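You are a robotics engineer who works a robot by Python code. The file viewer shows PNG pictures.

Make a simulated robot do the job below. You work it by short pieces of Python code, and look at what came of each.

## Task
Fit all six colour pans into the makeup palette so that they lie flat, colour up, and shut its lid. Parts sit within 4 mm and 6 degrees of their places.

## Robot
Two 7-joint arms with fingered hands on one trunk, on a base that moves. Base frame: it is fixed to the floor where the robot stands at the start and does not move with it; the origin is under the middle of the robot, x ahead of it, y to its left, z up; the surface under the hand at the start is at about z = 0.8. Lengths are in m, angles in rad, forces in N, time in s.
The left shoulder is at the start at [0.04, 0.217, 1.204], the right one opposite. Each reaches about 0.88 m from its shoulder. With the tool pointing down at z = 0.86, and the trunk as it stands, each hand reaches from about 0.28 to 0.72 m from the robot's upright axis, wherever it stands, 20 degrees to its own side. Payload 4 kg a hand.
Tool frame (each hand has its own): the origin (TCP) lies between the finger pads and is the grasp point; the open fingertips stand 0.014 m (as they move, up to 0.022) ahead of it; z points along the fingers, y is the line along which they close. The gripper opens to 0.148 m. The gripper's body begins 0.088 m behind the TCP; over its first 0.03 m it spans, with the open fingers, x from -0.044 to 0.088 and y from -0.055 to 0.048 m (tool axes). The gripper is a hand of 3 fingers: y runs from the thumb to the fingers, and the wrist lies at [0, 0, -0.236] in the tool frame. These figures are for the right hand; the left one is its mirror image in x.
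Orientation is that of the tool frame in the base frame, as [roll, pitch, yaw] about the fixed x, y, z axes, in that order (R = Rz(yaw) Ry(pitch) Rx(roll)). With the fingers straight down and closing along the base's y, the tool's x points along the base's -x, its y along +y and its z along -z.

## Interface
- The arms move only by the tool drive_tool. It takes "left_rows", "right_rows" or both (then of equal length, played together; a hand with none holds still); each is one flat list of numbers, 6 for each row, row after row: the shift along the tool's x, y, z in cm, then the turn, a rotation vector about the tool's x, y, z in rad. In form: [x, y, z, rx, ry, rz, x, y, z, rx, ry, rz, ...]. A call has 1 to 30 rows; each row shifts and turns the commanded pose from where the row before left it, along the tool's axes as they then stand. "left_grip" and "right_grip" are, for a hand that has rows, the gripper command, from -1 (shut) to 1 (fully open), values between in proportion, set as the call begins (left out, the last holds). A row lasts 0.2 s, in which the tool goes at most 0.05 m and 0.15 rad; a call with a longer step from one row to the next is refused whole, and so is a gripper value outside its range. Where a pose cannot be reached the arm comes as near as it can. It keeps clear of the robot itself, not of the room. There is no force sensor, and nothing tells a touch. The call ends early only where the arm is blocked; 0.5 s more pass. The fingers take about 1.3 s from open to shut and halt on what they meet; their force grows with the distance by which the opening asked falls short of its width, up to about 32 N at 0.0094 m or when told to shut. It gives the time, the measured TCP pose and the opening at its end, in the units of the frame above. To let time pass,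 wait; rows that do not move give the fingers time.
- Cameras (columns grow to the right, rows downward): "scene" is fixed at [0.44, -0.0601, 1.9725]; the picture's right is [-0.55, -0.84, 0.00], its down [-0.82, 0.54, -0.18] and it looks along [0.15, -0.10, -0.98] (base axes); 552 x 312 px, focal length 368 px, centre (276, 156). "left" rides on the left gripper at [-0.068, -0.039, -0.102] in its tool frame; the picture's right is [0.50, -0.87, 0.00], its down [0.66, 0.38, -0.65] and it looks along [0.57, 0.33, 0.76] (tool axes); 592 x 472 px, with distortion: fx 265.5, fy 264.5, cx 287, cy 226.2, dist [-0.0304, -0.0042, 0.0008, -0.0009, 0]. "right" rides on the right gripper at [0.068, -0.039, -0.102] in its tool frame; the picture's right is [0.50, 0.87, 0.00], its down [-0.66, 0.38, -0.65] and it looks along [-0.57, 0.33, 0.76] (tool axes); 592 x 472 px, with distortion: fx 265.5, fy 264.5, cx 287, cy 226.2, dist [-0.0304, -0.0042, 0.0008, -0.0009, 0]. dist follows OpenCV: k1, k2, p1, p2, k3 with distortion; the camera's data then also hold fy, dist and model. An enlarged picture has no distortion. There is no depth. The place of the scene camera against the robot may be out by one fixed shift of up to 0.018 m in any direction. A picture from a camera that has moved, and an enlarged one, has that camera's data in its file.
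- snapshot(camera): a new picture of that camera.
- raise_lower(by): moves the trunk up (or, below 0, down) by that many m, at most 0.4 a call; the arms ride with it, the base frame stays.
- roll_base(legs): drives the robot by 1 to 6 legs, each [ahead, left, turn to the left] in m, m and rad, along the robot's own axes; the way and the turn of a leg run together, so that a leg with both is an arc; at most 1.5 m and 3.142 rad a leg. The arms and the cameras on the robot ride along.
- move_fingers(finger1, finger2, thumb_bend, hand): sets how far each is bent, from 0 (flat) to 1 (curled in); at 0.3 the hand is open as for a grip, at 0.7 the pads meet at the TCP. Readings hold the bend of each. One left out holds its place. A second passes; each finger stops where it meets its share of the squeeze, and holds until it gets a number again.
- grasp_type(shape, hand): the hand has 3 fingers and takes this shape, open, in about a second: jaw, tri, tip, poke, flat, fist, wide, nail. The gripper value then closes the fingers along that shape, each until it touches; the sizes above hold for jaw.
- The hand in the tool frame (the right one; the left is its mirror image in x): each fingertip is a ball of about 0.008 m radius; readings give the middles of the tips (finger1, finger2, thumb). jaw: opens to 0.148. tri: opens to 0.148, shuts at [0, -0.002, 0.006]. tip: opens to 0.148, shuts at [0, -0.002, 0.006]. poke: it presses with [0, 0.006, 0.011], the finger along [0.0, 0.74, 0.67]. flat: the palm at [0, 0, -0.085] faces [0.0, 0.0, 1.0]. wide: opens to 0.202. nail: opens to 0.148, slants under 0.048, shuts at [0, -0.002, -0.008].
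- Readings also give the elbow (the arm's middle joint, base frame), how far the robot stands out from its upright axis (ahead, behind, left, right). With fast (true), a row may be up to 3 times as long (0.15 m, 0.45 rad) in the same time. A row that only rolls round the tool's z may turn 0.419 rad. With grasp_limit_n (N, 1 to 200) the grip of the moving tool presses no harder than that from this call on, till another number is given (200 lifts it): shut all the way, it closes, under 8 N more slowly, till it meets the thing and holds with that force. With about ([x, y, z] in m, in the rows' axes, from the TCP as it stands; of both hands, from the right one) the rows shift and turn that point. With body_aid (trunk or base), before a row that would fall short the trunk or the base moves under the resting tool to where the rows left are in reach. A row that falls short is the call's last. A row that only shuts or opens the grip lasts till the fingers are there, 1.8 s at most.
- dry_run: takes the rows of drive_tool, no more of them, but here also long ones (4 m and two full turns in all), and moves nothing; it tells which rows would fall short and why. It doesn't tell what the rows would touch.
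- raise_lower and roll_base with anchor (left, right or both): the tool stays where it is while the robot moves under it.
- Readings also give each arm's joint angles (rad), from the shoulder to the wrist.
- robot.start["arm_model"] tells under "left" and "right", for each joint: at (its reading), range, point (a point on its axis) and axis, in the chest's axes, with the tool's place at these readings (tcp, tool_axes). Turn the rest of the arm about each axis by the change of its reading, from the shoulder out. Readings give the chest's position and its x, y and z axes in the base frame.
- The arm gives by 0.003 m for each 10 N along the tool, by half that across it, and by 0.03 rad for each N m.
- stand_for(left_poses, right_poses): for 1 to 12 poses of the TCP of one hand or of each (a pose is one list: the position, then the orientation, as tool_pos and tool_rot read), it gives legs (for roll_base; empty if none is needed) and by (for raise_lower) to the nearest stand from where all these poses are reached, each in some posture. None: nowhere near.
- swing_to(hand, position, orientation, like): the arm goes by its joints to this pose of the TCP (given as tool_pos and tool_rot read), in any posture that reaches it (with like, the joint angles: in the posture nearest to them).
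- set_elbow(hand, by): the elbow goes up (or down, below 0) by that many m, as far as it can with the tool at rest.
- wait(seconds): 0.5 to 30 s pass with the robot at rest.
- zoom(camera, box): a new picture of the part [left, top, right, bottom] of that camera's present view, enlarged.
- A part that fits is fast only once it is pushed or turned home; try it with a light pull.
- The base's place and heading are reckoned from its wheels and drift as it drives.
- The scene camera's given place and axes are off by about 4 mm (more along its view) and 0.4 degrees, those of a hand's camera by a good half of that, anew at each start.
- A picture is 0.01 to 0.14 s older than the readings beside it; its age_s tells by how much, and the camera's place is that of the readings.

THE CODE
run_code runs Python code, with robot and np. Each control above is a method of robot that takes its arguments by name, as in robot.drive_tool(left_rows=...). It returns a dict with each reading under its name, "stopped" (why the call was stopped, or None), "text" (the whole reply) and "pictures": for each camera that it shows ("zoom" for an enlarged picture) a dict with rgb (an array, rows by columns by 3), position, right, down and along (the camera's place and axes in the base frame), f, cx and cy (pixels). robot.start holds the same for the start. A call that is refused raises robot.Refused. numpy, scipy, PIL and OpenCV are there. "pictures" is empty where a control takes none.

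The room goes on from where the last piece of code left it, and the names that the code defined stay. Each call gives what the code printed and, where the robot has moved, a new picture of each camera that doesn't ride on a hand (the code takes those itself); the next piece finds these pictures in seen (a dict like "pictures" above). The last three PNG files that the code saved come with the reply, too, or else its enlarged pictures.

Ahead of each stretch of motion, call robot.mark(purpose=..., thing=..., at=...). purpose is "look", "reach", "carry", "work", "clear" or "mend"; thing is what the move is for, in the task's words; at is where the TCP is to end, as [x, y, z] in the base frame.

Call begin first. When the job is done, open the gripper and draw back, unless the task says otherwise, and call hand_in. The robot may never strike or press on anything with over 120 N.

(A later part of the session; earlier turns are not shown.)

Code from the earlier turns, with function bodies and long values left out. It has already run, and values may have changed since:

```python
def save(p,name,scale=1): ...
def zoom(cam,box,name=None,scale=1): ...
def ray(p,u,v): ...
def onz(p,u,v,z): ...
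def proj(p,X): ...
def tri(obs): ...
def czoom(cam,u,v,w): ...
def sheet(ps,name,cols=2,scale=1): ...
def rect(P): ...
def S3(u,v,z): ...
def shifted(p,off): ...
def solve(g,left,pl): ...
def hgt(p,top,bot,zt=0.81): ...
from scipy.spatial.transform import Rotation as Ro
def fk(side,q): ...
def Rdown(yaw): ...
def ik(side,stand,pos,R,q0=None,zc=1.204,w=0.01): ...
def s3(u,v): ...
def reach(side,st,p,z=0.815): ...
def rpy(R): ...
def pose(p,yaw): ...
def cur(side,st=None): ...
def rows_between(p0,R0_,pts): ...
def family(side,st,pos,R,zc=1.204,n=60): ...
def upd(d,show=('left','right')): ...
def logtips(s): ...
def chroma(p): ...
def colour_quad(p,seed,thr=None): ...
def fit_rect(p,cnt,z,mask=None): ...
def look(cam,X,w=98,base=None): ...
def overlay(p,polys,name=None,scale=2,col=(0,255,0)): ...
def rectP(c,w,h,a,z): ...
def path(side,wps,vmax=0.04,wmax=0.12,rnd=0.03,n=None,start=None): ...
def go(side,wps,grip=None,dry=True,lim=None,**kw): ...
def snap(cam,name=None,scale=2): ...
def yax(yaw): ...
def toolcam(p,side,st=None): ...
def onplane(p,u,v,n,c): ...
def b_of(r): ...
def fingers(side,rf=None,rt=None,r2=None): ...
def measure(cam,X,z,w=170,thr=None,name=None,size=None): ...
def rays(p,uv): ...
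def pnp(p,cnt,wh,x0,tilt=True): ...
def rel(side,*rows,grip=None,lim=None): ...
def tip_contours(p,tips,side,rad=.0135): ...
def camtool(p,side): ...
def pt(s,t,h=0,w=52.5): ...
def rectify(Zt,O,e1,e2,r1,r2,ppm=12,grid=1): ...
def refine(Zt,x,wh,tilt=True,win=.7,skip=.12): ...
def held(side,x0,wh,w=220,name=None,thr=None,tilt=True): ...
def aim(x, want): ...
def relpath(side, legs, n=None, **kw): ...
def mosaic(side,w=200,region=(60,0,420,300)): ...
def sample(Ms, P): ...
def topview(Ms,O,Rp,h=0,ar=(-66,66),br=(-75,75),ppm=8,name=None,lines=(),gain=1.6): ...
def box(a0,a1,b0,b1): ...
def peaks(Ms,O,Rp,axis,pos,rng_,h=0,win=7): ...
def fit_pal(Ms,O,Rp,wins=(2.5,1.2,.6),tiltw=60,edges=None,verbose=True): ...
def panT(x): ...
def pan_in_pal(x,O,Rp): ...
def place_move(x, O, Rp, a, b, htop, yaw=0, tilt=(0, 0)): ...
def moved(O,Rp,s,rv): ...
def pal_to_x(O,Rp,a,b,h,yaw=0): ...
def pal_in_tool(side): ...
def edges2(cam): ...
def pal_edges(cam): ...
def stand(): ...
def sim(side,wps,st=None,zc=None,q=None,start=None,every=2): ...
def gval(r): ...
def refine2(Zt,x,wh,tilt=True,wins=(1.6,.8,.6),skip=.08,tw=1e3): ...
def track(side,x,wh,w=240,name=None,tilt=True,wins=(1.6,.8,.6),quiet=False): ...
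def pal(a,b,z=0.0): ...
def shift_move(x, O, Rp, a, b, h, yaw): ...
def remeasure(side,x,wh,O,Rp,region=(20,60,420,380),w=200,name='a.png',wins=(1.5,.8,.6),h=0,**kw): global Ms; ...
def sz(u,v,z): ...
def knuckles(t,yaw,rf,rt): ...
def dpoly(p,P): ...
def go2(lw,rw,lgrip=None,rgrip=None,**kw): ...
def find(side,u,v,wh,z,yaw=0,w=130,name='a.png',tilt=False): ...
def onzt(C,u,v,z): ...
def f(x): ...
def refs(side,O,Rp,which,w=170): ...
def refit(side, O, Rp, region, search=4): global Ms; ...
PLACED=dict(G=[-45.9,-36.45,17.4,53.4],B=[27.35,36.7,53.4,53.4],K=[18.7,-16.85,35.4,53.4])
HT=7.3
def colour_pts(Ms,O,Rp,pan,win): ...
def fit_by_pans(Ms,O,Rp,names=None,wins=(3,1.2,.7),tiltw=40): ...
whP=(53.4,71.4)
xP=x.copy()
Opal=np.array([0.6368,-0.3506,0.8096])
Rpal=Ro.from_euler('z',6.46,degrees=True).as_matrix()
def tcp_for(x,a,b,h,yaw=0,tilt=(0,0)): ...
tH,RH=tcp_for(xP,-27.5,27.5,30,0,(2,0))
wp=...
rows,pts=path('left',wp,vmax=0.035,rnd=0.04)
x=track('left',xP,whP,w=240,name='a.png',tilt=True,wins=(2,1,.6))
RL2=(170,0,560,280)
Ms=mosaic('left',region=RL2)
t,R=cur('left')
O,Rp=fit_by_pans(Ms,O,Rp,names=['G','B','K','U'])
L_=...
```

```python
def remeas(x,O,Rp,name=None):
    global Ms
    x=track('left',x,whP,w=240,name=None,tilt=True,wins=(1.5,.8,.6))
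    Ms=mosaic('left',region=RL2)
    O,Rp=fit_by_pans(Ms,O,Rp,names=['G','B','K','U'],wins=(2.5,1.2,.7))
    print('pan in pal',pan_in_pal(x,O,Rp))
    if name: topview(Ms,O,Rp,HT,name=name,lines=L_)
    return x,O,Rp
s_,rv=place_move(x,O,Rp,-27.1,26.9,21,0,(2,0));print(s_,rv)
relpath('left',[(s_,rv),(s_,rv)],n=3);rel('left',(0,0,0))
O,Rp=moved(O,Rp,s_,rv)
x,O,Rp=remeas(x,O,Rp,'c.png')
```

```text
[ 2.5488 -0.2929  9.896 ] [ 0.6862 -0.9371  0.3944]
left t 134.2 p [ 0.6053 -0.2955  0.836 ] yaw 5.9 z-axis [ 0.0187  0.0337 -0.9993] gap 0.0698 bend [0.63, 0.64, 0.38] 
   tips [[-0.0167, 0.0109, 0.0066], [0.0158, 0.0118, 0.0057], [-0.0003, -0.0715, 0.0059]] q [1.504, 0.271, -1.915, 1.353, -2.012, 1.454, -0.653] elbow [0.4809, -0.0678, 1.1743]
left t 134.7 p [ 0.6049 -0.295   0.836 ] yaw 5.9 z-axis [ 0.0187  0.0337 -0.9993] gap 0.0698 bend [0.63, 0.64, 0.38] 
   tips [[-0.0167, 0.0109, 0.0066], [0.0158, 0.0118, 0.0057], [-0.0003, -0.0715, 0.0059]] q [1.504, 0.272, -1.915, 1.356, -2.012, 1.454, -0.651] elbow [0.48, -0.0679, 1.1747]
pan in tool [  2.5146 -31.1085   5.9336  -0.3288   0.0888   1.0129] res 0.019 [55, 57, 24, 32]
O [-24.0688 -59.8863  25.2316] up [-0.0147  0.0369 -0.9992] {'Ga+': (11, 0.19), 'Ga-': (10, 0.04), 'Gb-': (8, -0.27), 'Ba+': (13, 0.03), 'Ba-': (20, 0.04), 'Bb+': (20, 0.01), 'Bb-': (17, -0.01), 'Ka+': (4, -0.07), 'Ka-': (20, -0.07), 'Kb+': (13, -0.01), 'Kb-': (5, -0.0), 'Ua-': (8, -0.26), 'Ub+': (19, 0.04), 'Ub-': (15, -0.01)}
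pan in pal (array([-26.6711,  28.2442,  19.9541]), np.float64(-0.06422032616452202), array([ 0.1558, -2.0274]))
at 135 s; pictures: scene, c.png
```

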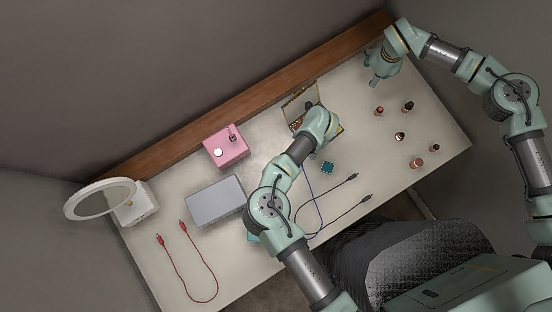

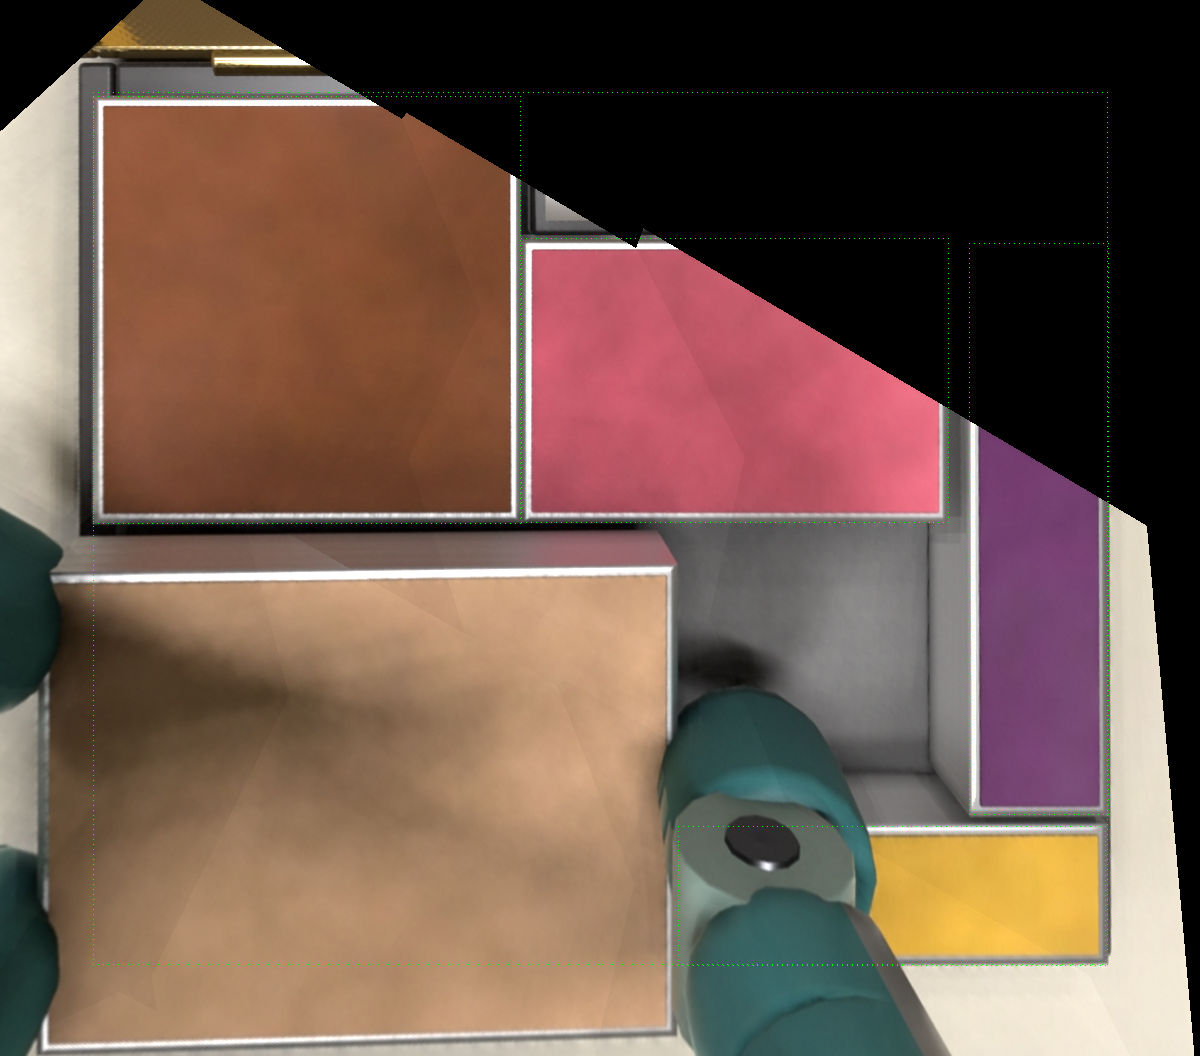

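```python
s_,rv=shift_move(x,O,Rp,-27.1,26.9,13.6,0);print(s_,rv)
rel('left',(s_[0],s_[1],s_[2]*.2),(0,0,s_[2]*.4),(0,0,s_[2]*.4),(0,0,0),(0,0,0))
O,Rp=moved(O,Rp,s_,[0,0,0])
x,O,Rp=remeas(x,O,Rp,'c.png')
```

```text
[ 0.5469 -1.5781  6.2928] [-0.0009  0.0024 -0.0642]
left t 136.1 p [ 0.6043 -0.297   0.8297] yaw 5.9 z-axis [ 0.0187  0.0337 -0.9993] gap 0.0698 bend [0.63, 0.64, 0.38] 
   tips [[-0.0167, 0.0109, 0.0066], [0.0158, 0.0118, 0.0057], [-0.0003, -0.0715, 0.0059]] q [1.492, 0.265, -1.916, 1.346, -2.016, 1.445, -0.649] elbow [0.4771, -0.0711, 1.172]
pan in tool [  2.5174 -31.1089   5.9468  -0.3189   0.0721   1.0171] res 0.019 [51, 57, 25, 32]
O [-24.7033 -58.4733  19.3163] up [-0.0143  0.037  -0.9992] {'Ga+': (11, 0.19), 'Ga-': (10, 0.02), 'Gb-': (8, -0.3), 'Ba+': (13, 0.03), 'Ba-': (20, 0.04), 'Bb+': (20, 0.01), 'Bb-': (17, -0.01), 'Ka+': (5, -0.06), 'Ka-': (20, -0.06), 'Kb+': (13, 0.0), 'Kb-': (5, 0.02), 'Ua-': (8, -0.28), 'Ub+': (19, 0.04), 'Ub-': (15, -0.01)}
pan in pal (array([-27.2161,  27.0607,  13.9829]), np.float64(-0.09149436359300511), array([ 0.1818, -2.0514]))
at 136 s; pictures: scene, c.png
```

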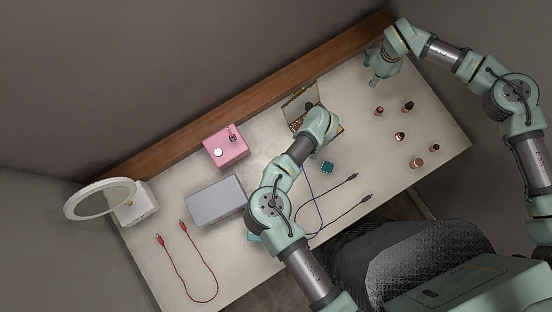

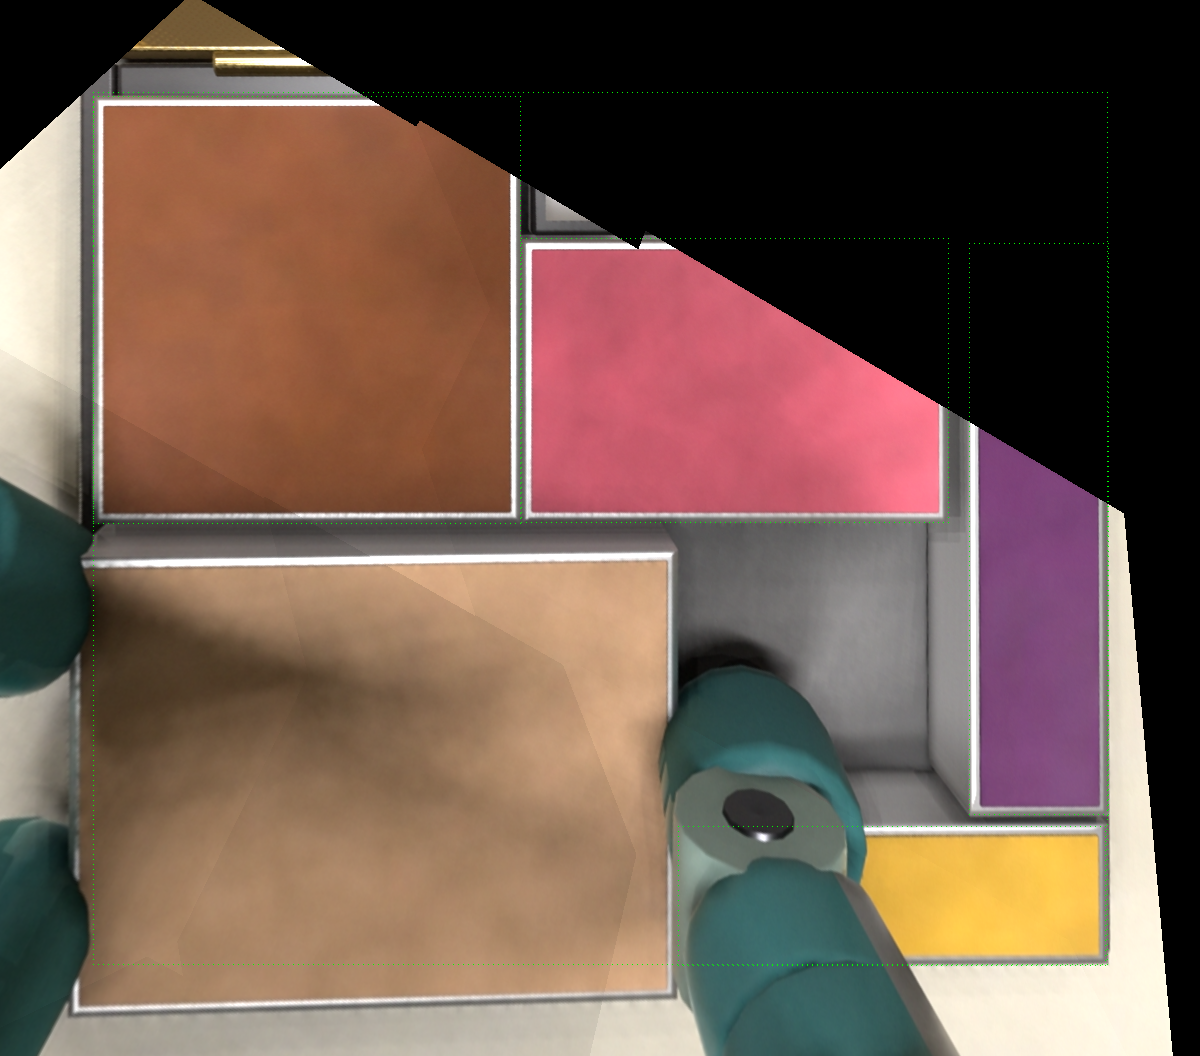

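```python
s_,rv=shift_move(x,O,Rp,-26.8,26.55,8.5,0);print(s_,rv)
rel('left',(s_[0],s_[1],s_[2]*.2),(0,0,s_[2]*.4),(0,0,s_[2]*.4),(0,0,0),(0,0,0))
O,Rp=moved(O,Rp,s_,[0,0,0])
x,O,Rp=remeas(x,O,Rp,'c.png')
```

```text
[-0.2922 -0.7066  5.4652] [-0.0013  0.0034 -0.0914]
left t 137.3 p [ 0.6056 -0.2964  0.8256] yaw 5.9 z-axis [ 0.0207  0.0339 -0.9992] gap 0.0698 bend [0.63, 0.64, 0.38] 
   tips [[-0.0158, 0.0117, 0.0074], [0.0158, 0.0118, 0.0057], [-0.0003, -0.0715, 0.0059]] q [1.485, 0.26, -1.918, 1.335, -2.019, 1.44, -0.649] elbow [0.4793, -0.0727, 1.1668]
pan in tool [  2.584  -30.9788   5.9907  -0.4191   0.1238   1.4055] res 0.017 [55, 57, 25, 33]
O [-24.0522 -57.5629  15.5208] up [-0.0163  0.0369 -0.9992] {'Ga+': (12, 0.17), 'Ga-': (9, 0.0), 'Gb-': (8, -0.3), 'Ba+': (14, 0.02), 'Ba-': (20, 0.04), 'Bb+': (20, 0.01), 'Bb-': (18, -0.02), 'Ka+': (5, -0.07), 'Ka-': (20, -0.06), 'Kb+': (13, 0.01), 'Kb-': (5, 0.01), 'Ua-': (8, -0.27), 'Ub+': (19, 0.05), 'Ub-': (15, 0.01)}
pan in pal (array([-26.6159,  26.4054,  10.0681]), np.float64(0.04478049841316588), array([ 0.4559, -1.9933]))
at 137 s; pictures: scene, c.png
```

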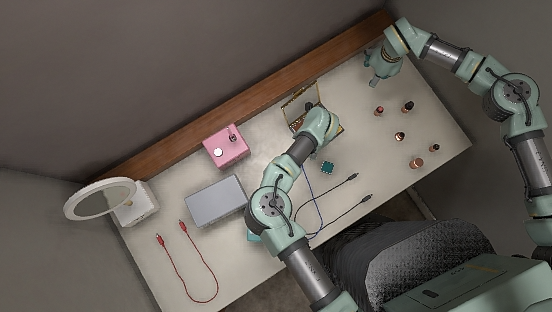

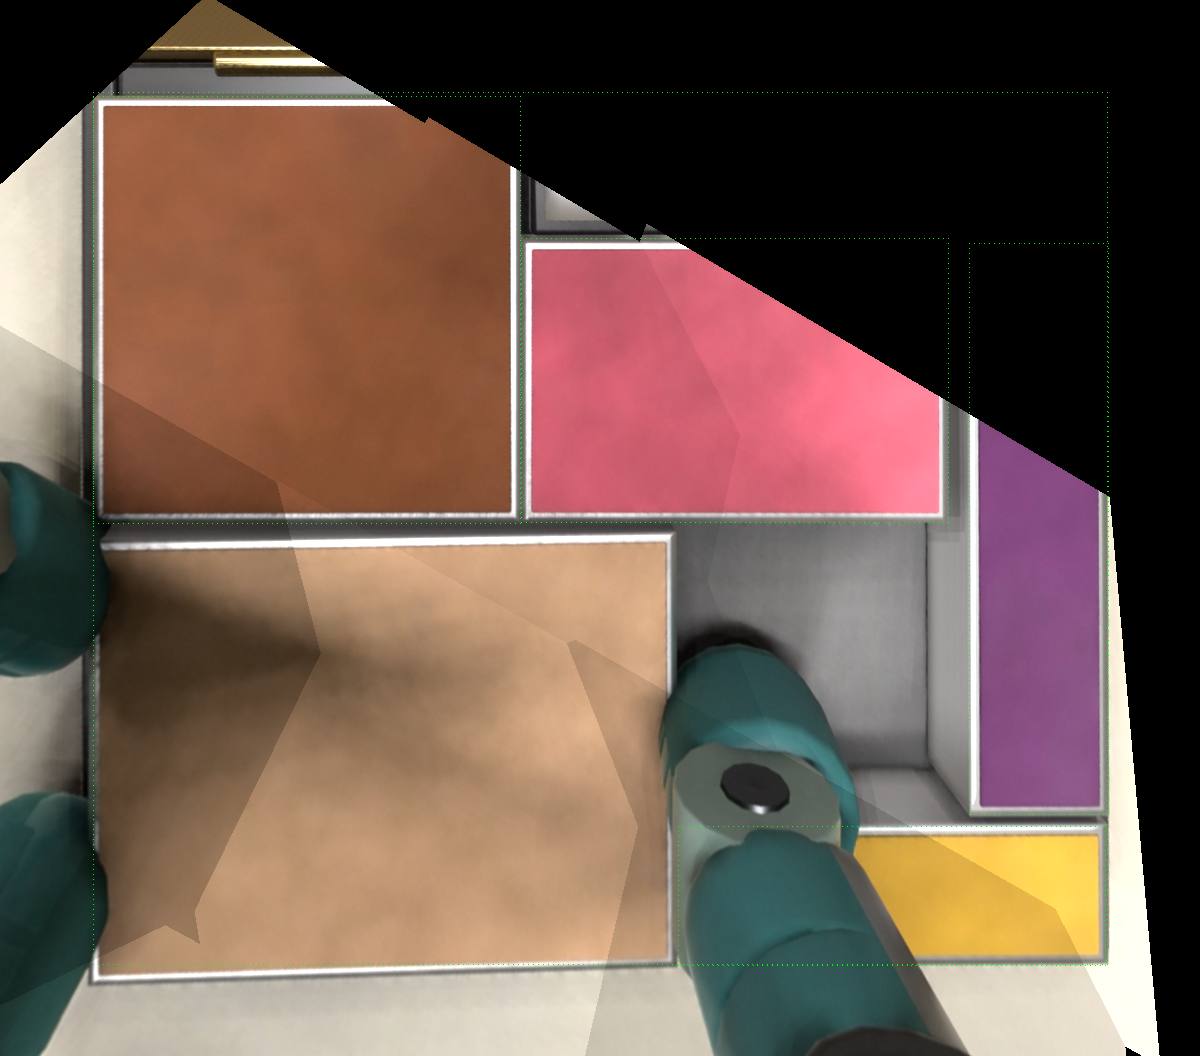

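```python
robot.mark(purpose='clear',thing='peach colour pan',at=[0.6056,-0.2964,0.8256])
upd(robot.move_fingers(hand='left',thumb_bend=0.355),('left',));logtips('left')
Ms=mosaic('left',region=RL2)
O,Rp=fit_by_pans(Ms,O,Rp,names=['G','B','K','U'],wins=(2.5,1.2,.7))
x=track('left',pal_to_x(O,Rp,-26.7,26.1,7.3),whP,w=240,name='a.png',tilt=True,wins=(2.5,1,.6))
print(pan_in_pal(x,O,Rp));topview(Ms,O,Rp,HT,name='c.png',lines=L_);
```

```text
left t 138.2 p [ 0.6064 -0.2963  0.8252] yaw 5.9 z-axis [ 0.0207  0.0339 -0.9992] gap 0.072 bend [0.63, 0.64, 0.36] 
   tips [[-0.0181, 0.0107, 0.0074], [0.0163, 0.0098, 0.0072], [0.0002, -0.0737, 0.0072]] q [1.485, 0.262, -1.918, 1.337, -2.019, 1.44, -0.648] elbow [0.4789, -0.0714, 1.1664]
O [-24.1686 -58.2072  15.0824] up [-0.0158  0.0376 -0.9992] {'Ga+': (12, 0.21), 'Ga-': (10, 0.04), 'Gb-': (8, -0.5), 'Ba+': (14, 0.02), 'Ba-': (20, 0.03), 'Bb+': (20, 0.01), 'Bb-': (17, -0.02), 'Ka+': (5, -0.05), 'Ka-': (20, -0.05), 'Kb+': (13, 0.0), 'Kb-': (5, 0.03), 'Ua-': (8, -0.26), 'Ub+': (19, 0.05), 'Ub-': (10, -0.03)}
pan in tool [  2.4501 -32.5977   6.1838  -0.4059  -0.8699   1.0681] res 0.019 [47, 56, 29, 34]
(array([-26.5936,  25.4435,   9.4337]), np.float64(0.037430088588203424), array([ 0.1444, -3.0229]))
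at 138 s; pictures: scene, a.png, c.png
```

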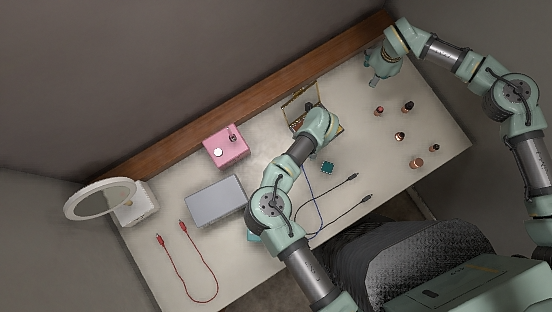

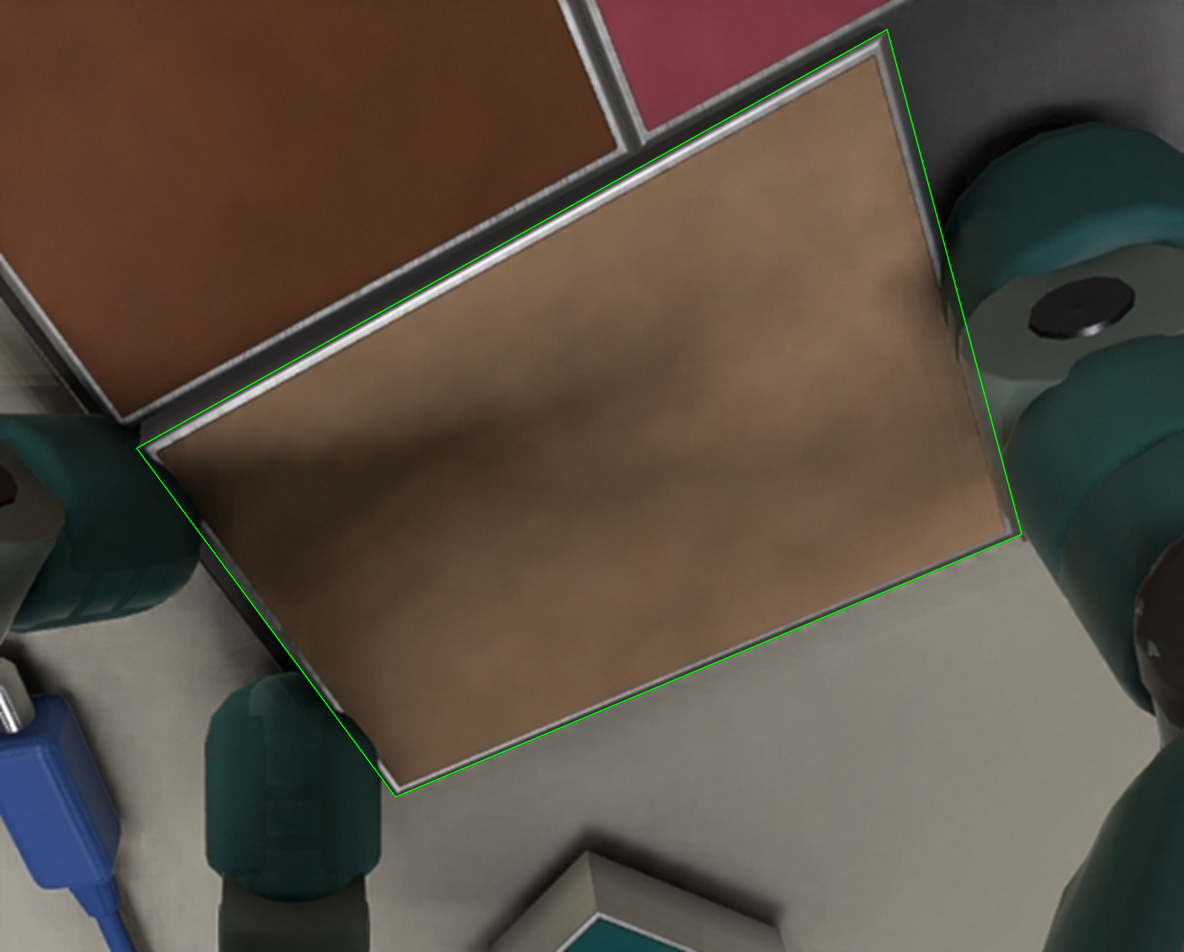

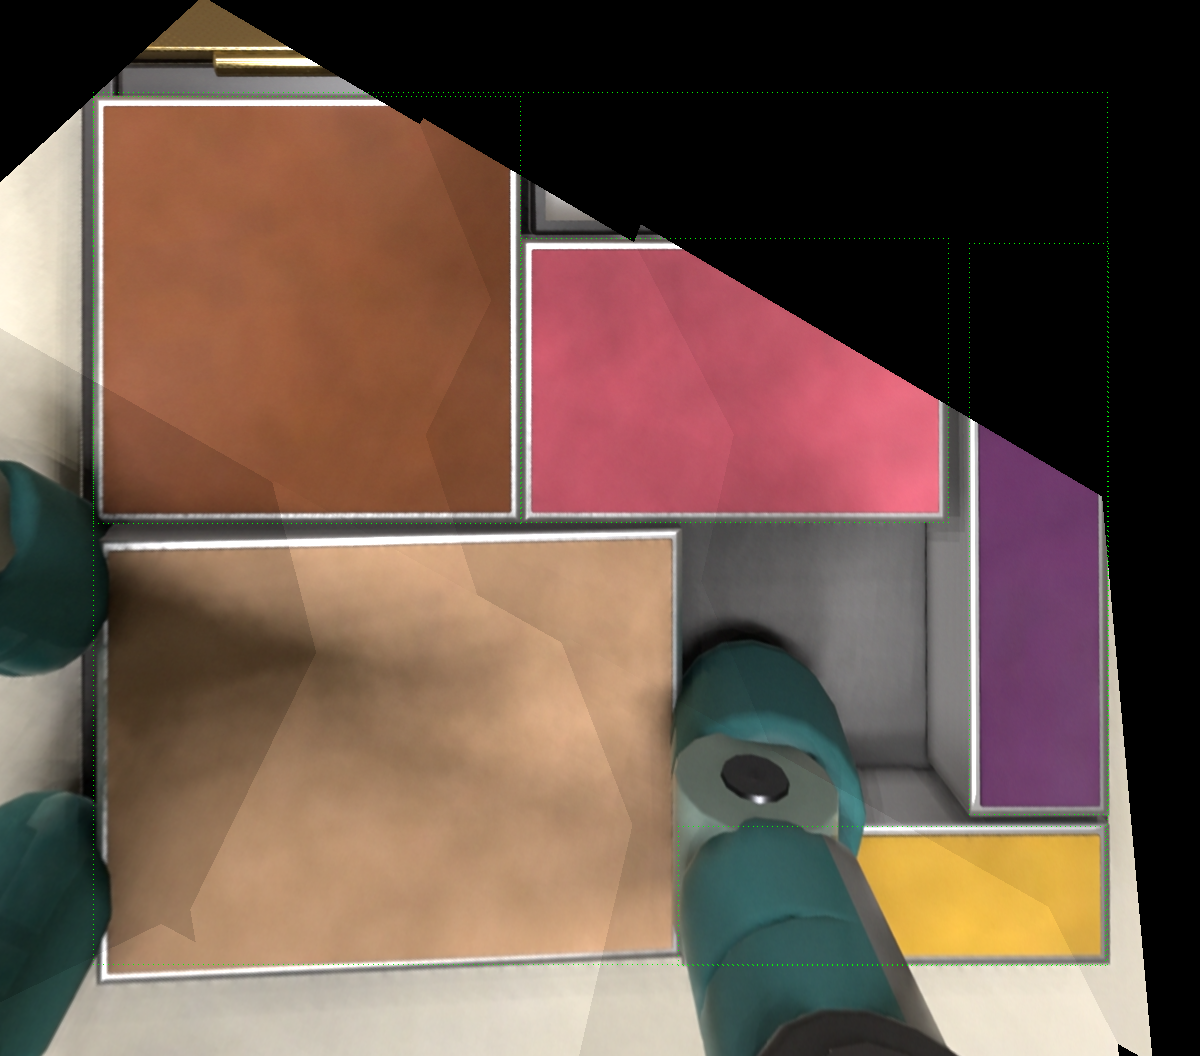

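```python
fingers('left',rf=0.024)
Ms=mosaic('left',region=RL2)
O,Rp=fit_by_pans(Ms,O,Rp,names=['B','K','U'],wins=(2.5,1.2,.7))
x=track('left',pal_to_x(O,Rp,-26.7,26.1,7.3),whP,w=240,name='a.png',tilt=True,wins=(2.5,1,.6))
print(pan_in_pal(x,O,Rp));topview(Ms,O,Rp,HT,name='c.png',lines=L_);
```

```text
left t 139.7 p [ 0.6062 -0.2968  0.8249] yaw 5.9 z-axis [ 0.0187  0.0337 -0.9993] gap 0.0783 bend [0.62, 0.61, 0.36] 
   tips [[-0.0209, 0.0131, 0.006], [0.0207, 0.0119, 0.0057], [0.0003, -0.079, 0.005]] q [1.484, 0.26, -1.918, 1.333, -2.018, 1.44, -0.651] elbow [0.4795, -0.0709, 1.1661]
O [-24.3782 -57.6618  14.7768] up [-0.0191  0.0364 -0.9992] {'Ba+': (13, 0.0), 'Ba-': (20, 0.03), 'Bb+': (20, 0.02), 'Bb-': (17, -0.02), 'Ka+': (5, -0.04), 'Ka-': (20, 0.0), 'Kb+': (13, 0.0), 'Kb-': (5, -0.02), 'Ua-': (8, -0.03), 'Ub+': (19, 0.04), 'Ub-': (12, -0.02)}
pan in tool [  2.1251 -32.1596   7.8619   0.0328   2.0225   0.9556] res 0.001 [57, 57, 42, 42]
(array([-26.507 ,  25.3815,   7.3322]), np.float64(-0.3170363476705296), array([-0.1383, -0.0637]))
at 140 s; pictures: scene, a.png, c.png
```

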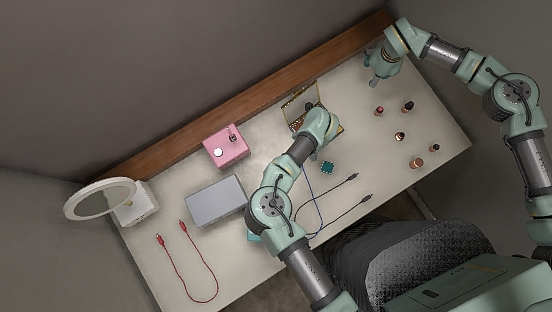

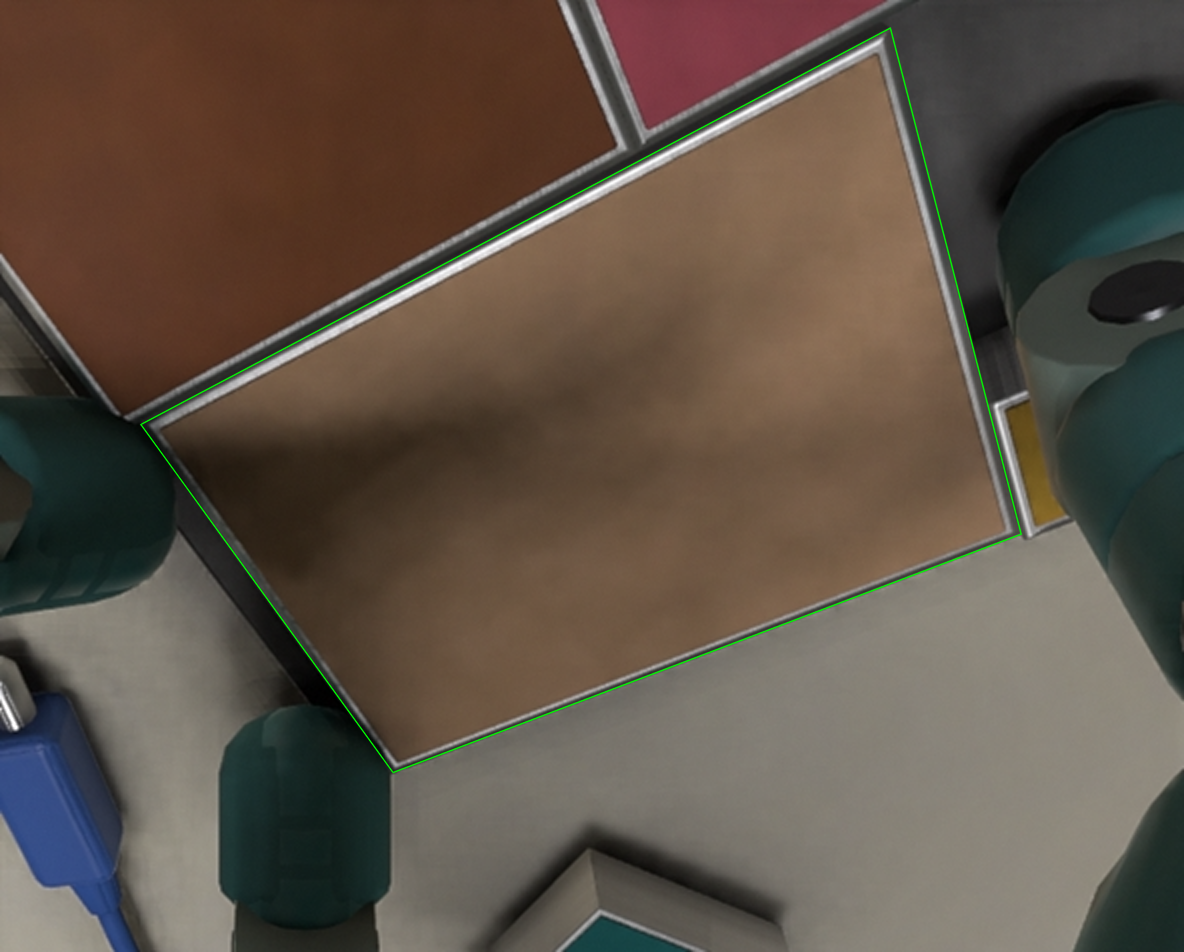

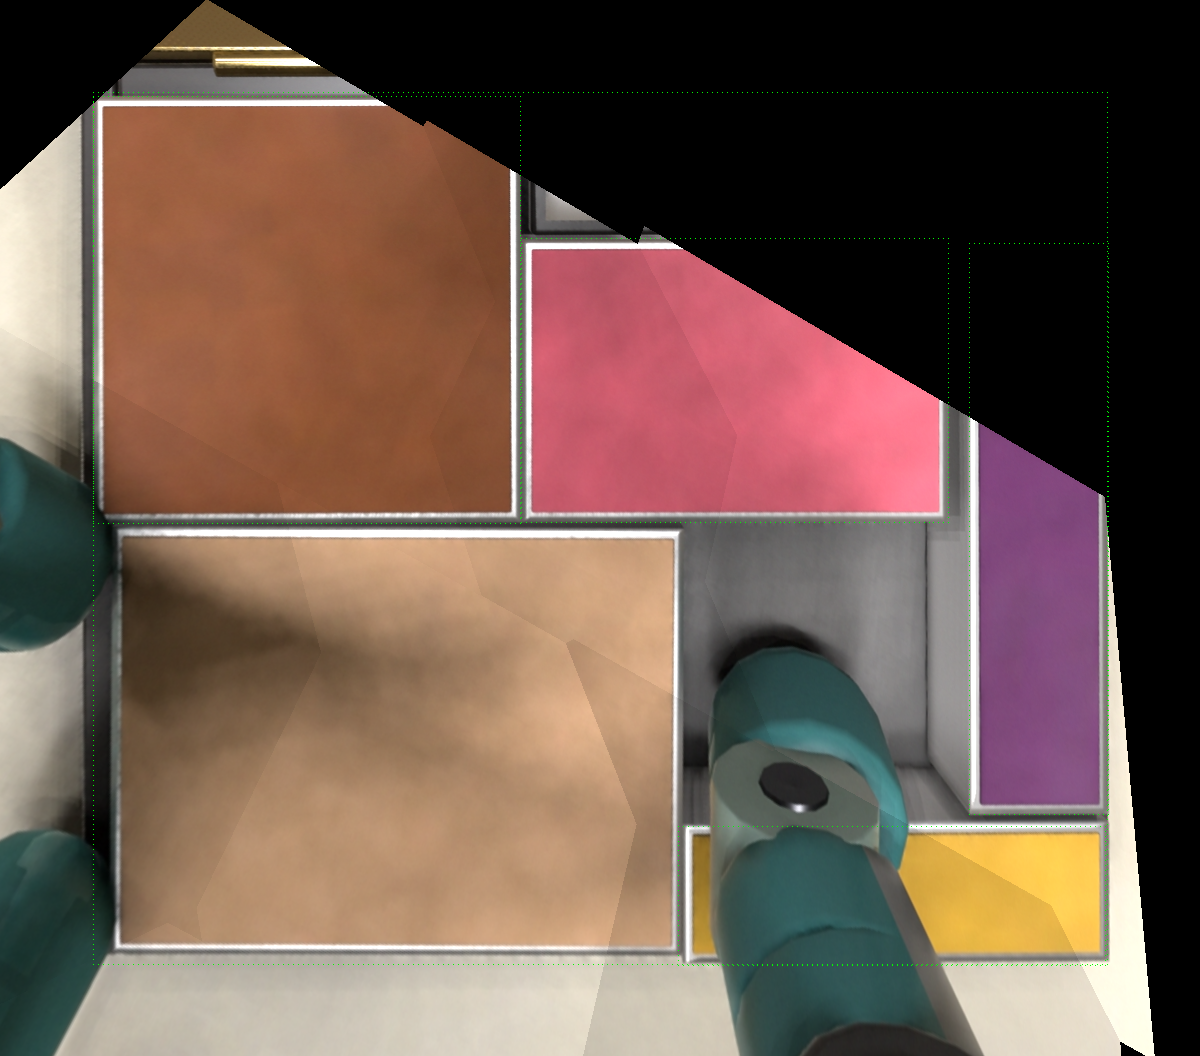

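```python
robot.mark(purpose='work',thing='peach colour pan',at=[0.6055,-0.290,0.8255])
d1=Rp@np.array([-0.3,7.0,0.6])
rel('left',d1*.45,d1*.35,d1*.2,(0,0,0),(0,0,0))
O,Rp=moved(O,Rp,d1,[0,0,0])
Ms=mosaic('left',region=RL2)
O,Rp=fit_by_pans(Ms,O,Rp,names=['B','K','U'],wins=(2.5,1.2,.7))
x=track('left',pal_to_x(O,Rp,-26.6,27,7.3),whP,w=240,name=None,tilt=True,wins=(2.5,1,.6))
print(pan_in_pal(x,O,Rp));topview(Ms,O,Rp,HT,name='c.png',lines=L_);
```

```text
left t 141.4 p [ 0.6039 -0.2895  0.8236] yaw 5.9 z-axis [ 0.0187  0.0337 -0.9993] gap 0.0795 bend [0.61, 0.61, 0.36] 
   tips [[-0.0201, 0.012, 0.0073], [0.0207, 0.0133, 0.0064], [0.0003, -0.079, 0.005]] q [1.485, 0.279, -1.92, 1.356, -2.023, 1.435, -0.646] elbow [0.4791, -0.065, 1.1648]
O [-24.6998 -64.1923  14.0341] up [-0.0195  0.0353 -0.9992] {'Ba+': (10, -0.0), 'Ba-': (20, 0.05), 'Bb+': (20, 0.01), 'Bb-': (16, -0.03), 'Ka+': (2, -0.02), 'Ka-': (20, 0.0), 'Kb+': (13, 0.0), 'Kb-': (3, -0.04), 'Ua-': (7, -0.04), 'Ub+': (17, 0.02)}
pan in tool [  1.7828 -36.5941   7.1157  -0.5043   2.0078   0.9329] res 0.003 [56, 57, 42, 42]
(array([-26.4749,  27.4881,   7.371 ]), np.float64(0.2096985678454767), array([-0.1872, -0.0169]))
at 141 s; pictures: scene, c.png
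```

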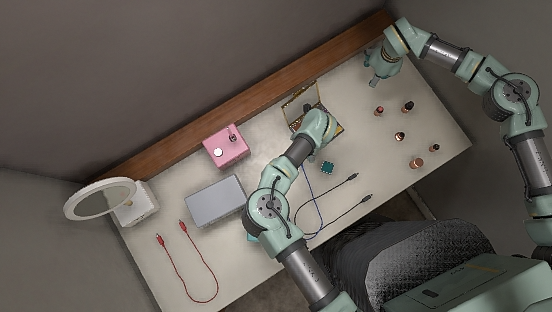

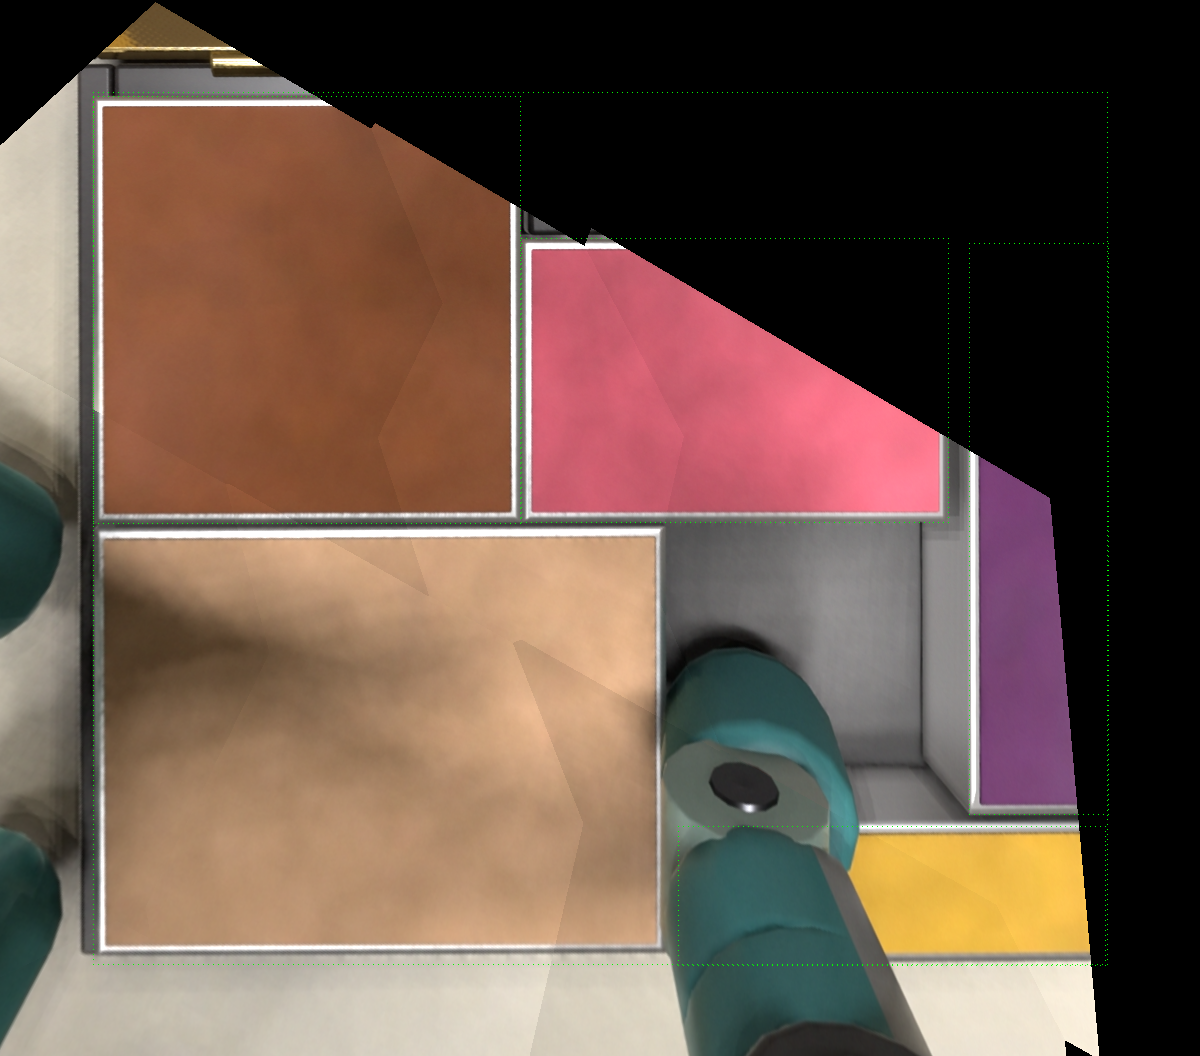

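```python
PLACED['P']=[-26.5,27.5,53.4,71.4];PLACED['G']=[-45.7,-36.9,17.4,53.4]
l=snap('left','l.png',2)
t,R=cur('left');whT=(35.4,35.4)
Xt=R.T@(np.array([0.514,-0.306,0.8125])-t)*1000;print(Xt)
uv=proj(camtool(l,'left'),Xt/1000)[0];print(uv)
xT=find('left',float(uv[0]),float(uv[1]),whT,Xt[2],yaw=-32,w=110,tilt=True)
c,Rt=panT(xT);print('base',t+R@c/1000,np.degrees(np.arctan2(-(R@Rt)[0,1],(R@Rt)[1,1])))
```

```text
[91.332 -7.581  8.858]
[360.4346 290.3067]
pan in tool [ 93.1342  -9.0156  11.0811 -32.7736   1.9488   1.0587] res 0.002 [27, 27, 27, 27]
base [ 0.5124 -0.3075  0.8102] 38.62746060743131
at 141 s; pictures: l.png, a.png
```

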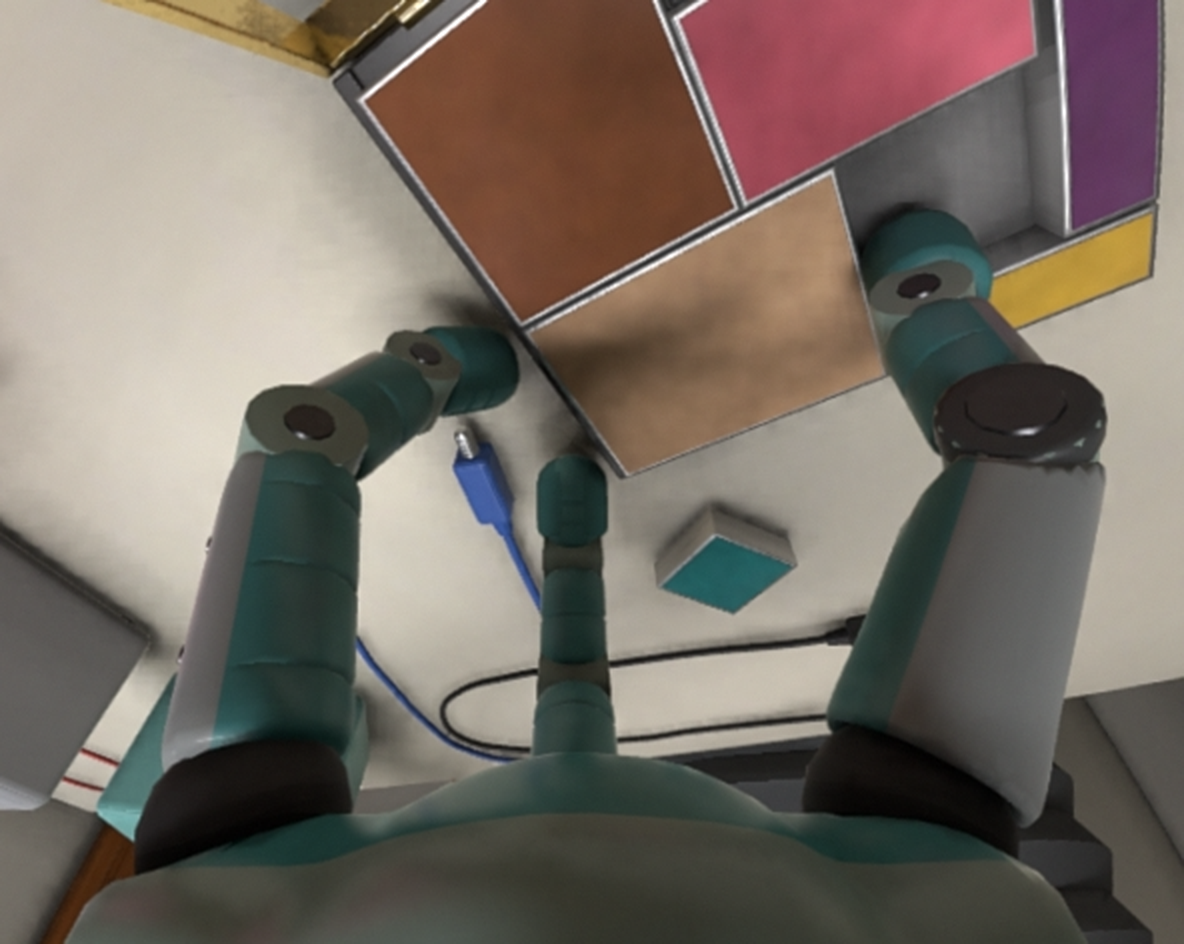

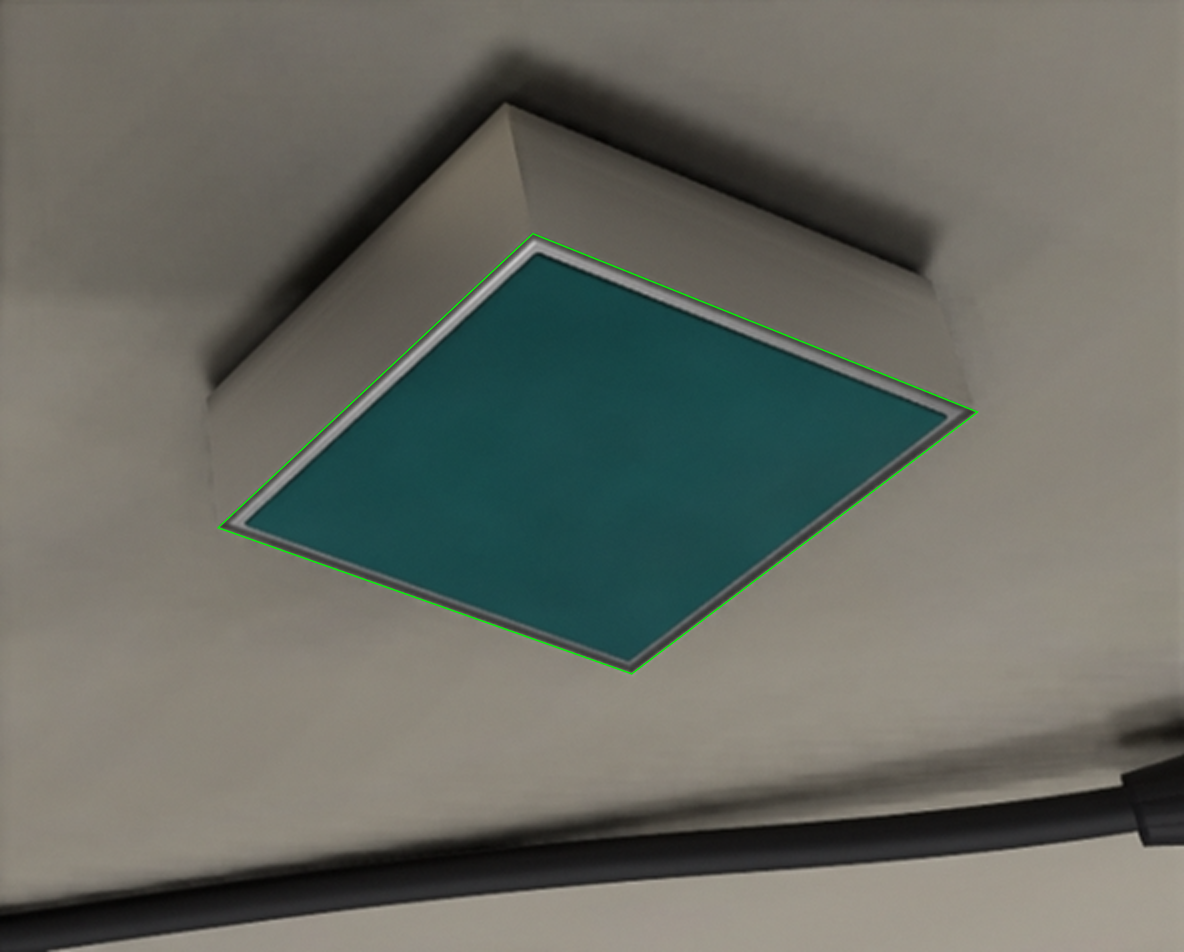

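```python
yT=np.radians(38.6);Tc=np.array([0.5124,-0.3075]);tT=Tc+yax(yT)*0.0212
t,R=cur('left')
wp=[(t+Rpal@[0.001,-0.003,0.028],R),([*(tT+[0.02,0]),0.858],Rdown(np.radians(33))),([*tT,0.838],Rdown(yT))]
robot.mark(purpose='reach',thing='teal colour pan',at=[float(tT[0]),float(tT[1]),0.818])
sim('left',wp)
go('left',wp,vmax=0.03,rnd=0.012,lim=200)
upd(robot.move_fingers(hand='left',finger1=0.665,finger2=0.665,thumb_bend=0.49),('left',));logtips('left')
t,R=cur('left');Xt=R.T@(np.r_[Tc,0.8102]-t)*1000
xT=track('left',np.r_[Xt,0,0,0],whT,w=140,name='a.png',tilt=False,wins=(3.5,1.2,.6))
l=snap('left','l.png',2)
```

```text
[ 0.605 -0.291  0.841] elbow [ 0.481 -0.066  1.175] [ 1.51  0.28 -1.92  1.36 -2.    1.46 -0.67] 0.0
[ 0.571 -0.292  0.854] elbow [ 0.48  -0.048  1.181] [ 1.52  0.33 -1.89  1.53 -2.05  1.5  -0.37] 0.0
[ 0.531 -0.291  0.857] elbow [ 0.477 -0.031  1.175] [ 1.5   0.38 -1.85  1.7  -2.13  1.53 -0.03] 0.0
[ 0.499 -0.291  0.838] elbow [ 0.473 -0.025  1.155] [ 1.44  0.4  -1.84  1.81 -2.22  1.54  0.23] 0.0
left t 143.5 p [ 0.4995 -0.2923  0.839 ] yaw 38.8 z-axis [ 0.0033  0.0006 -1.    ] gap 0.0744 bend [0.61, 0.61, 0.37] 
   tips [[-0.0216, 0.0114, 0.0061], [0.0223, 0.0125, 0.006], [-0.0004, -0.0748, 0.0053]] q [1.457, 0.391, -1.848, 1.82, -2.217, 1.536, 0.262] elbow [0.4678, -0.0243, 1.1637]
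left t 144.3 p [ 0.4994 -0.292   0.8386] yaw 38.7 z-axis [ 0.0033  0.0006 -1.    ] gap 0.0412 bend [0.66, 0.66, 0.49] 
   tips [[-0.0144, 0.0076, 0.0057], [0.0129, 0.008, 0.0064], [-0.0003, -0.0471, 0.0063]] q [1.456, 0.391, -1.848, 1.82, -2.217, 1.534, 0.258] elbow [0.4678, -0.0243, 1.1637]
pan in tool [ -0.0081 -22.1576  27.6622   0.1623   0.0002   0.0003] res 0.018 [27, 27, 27, 27]
at 144 s; pictures: scene, a.png, l.png
```

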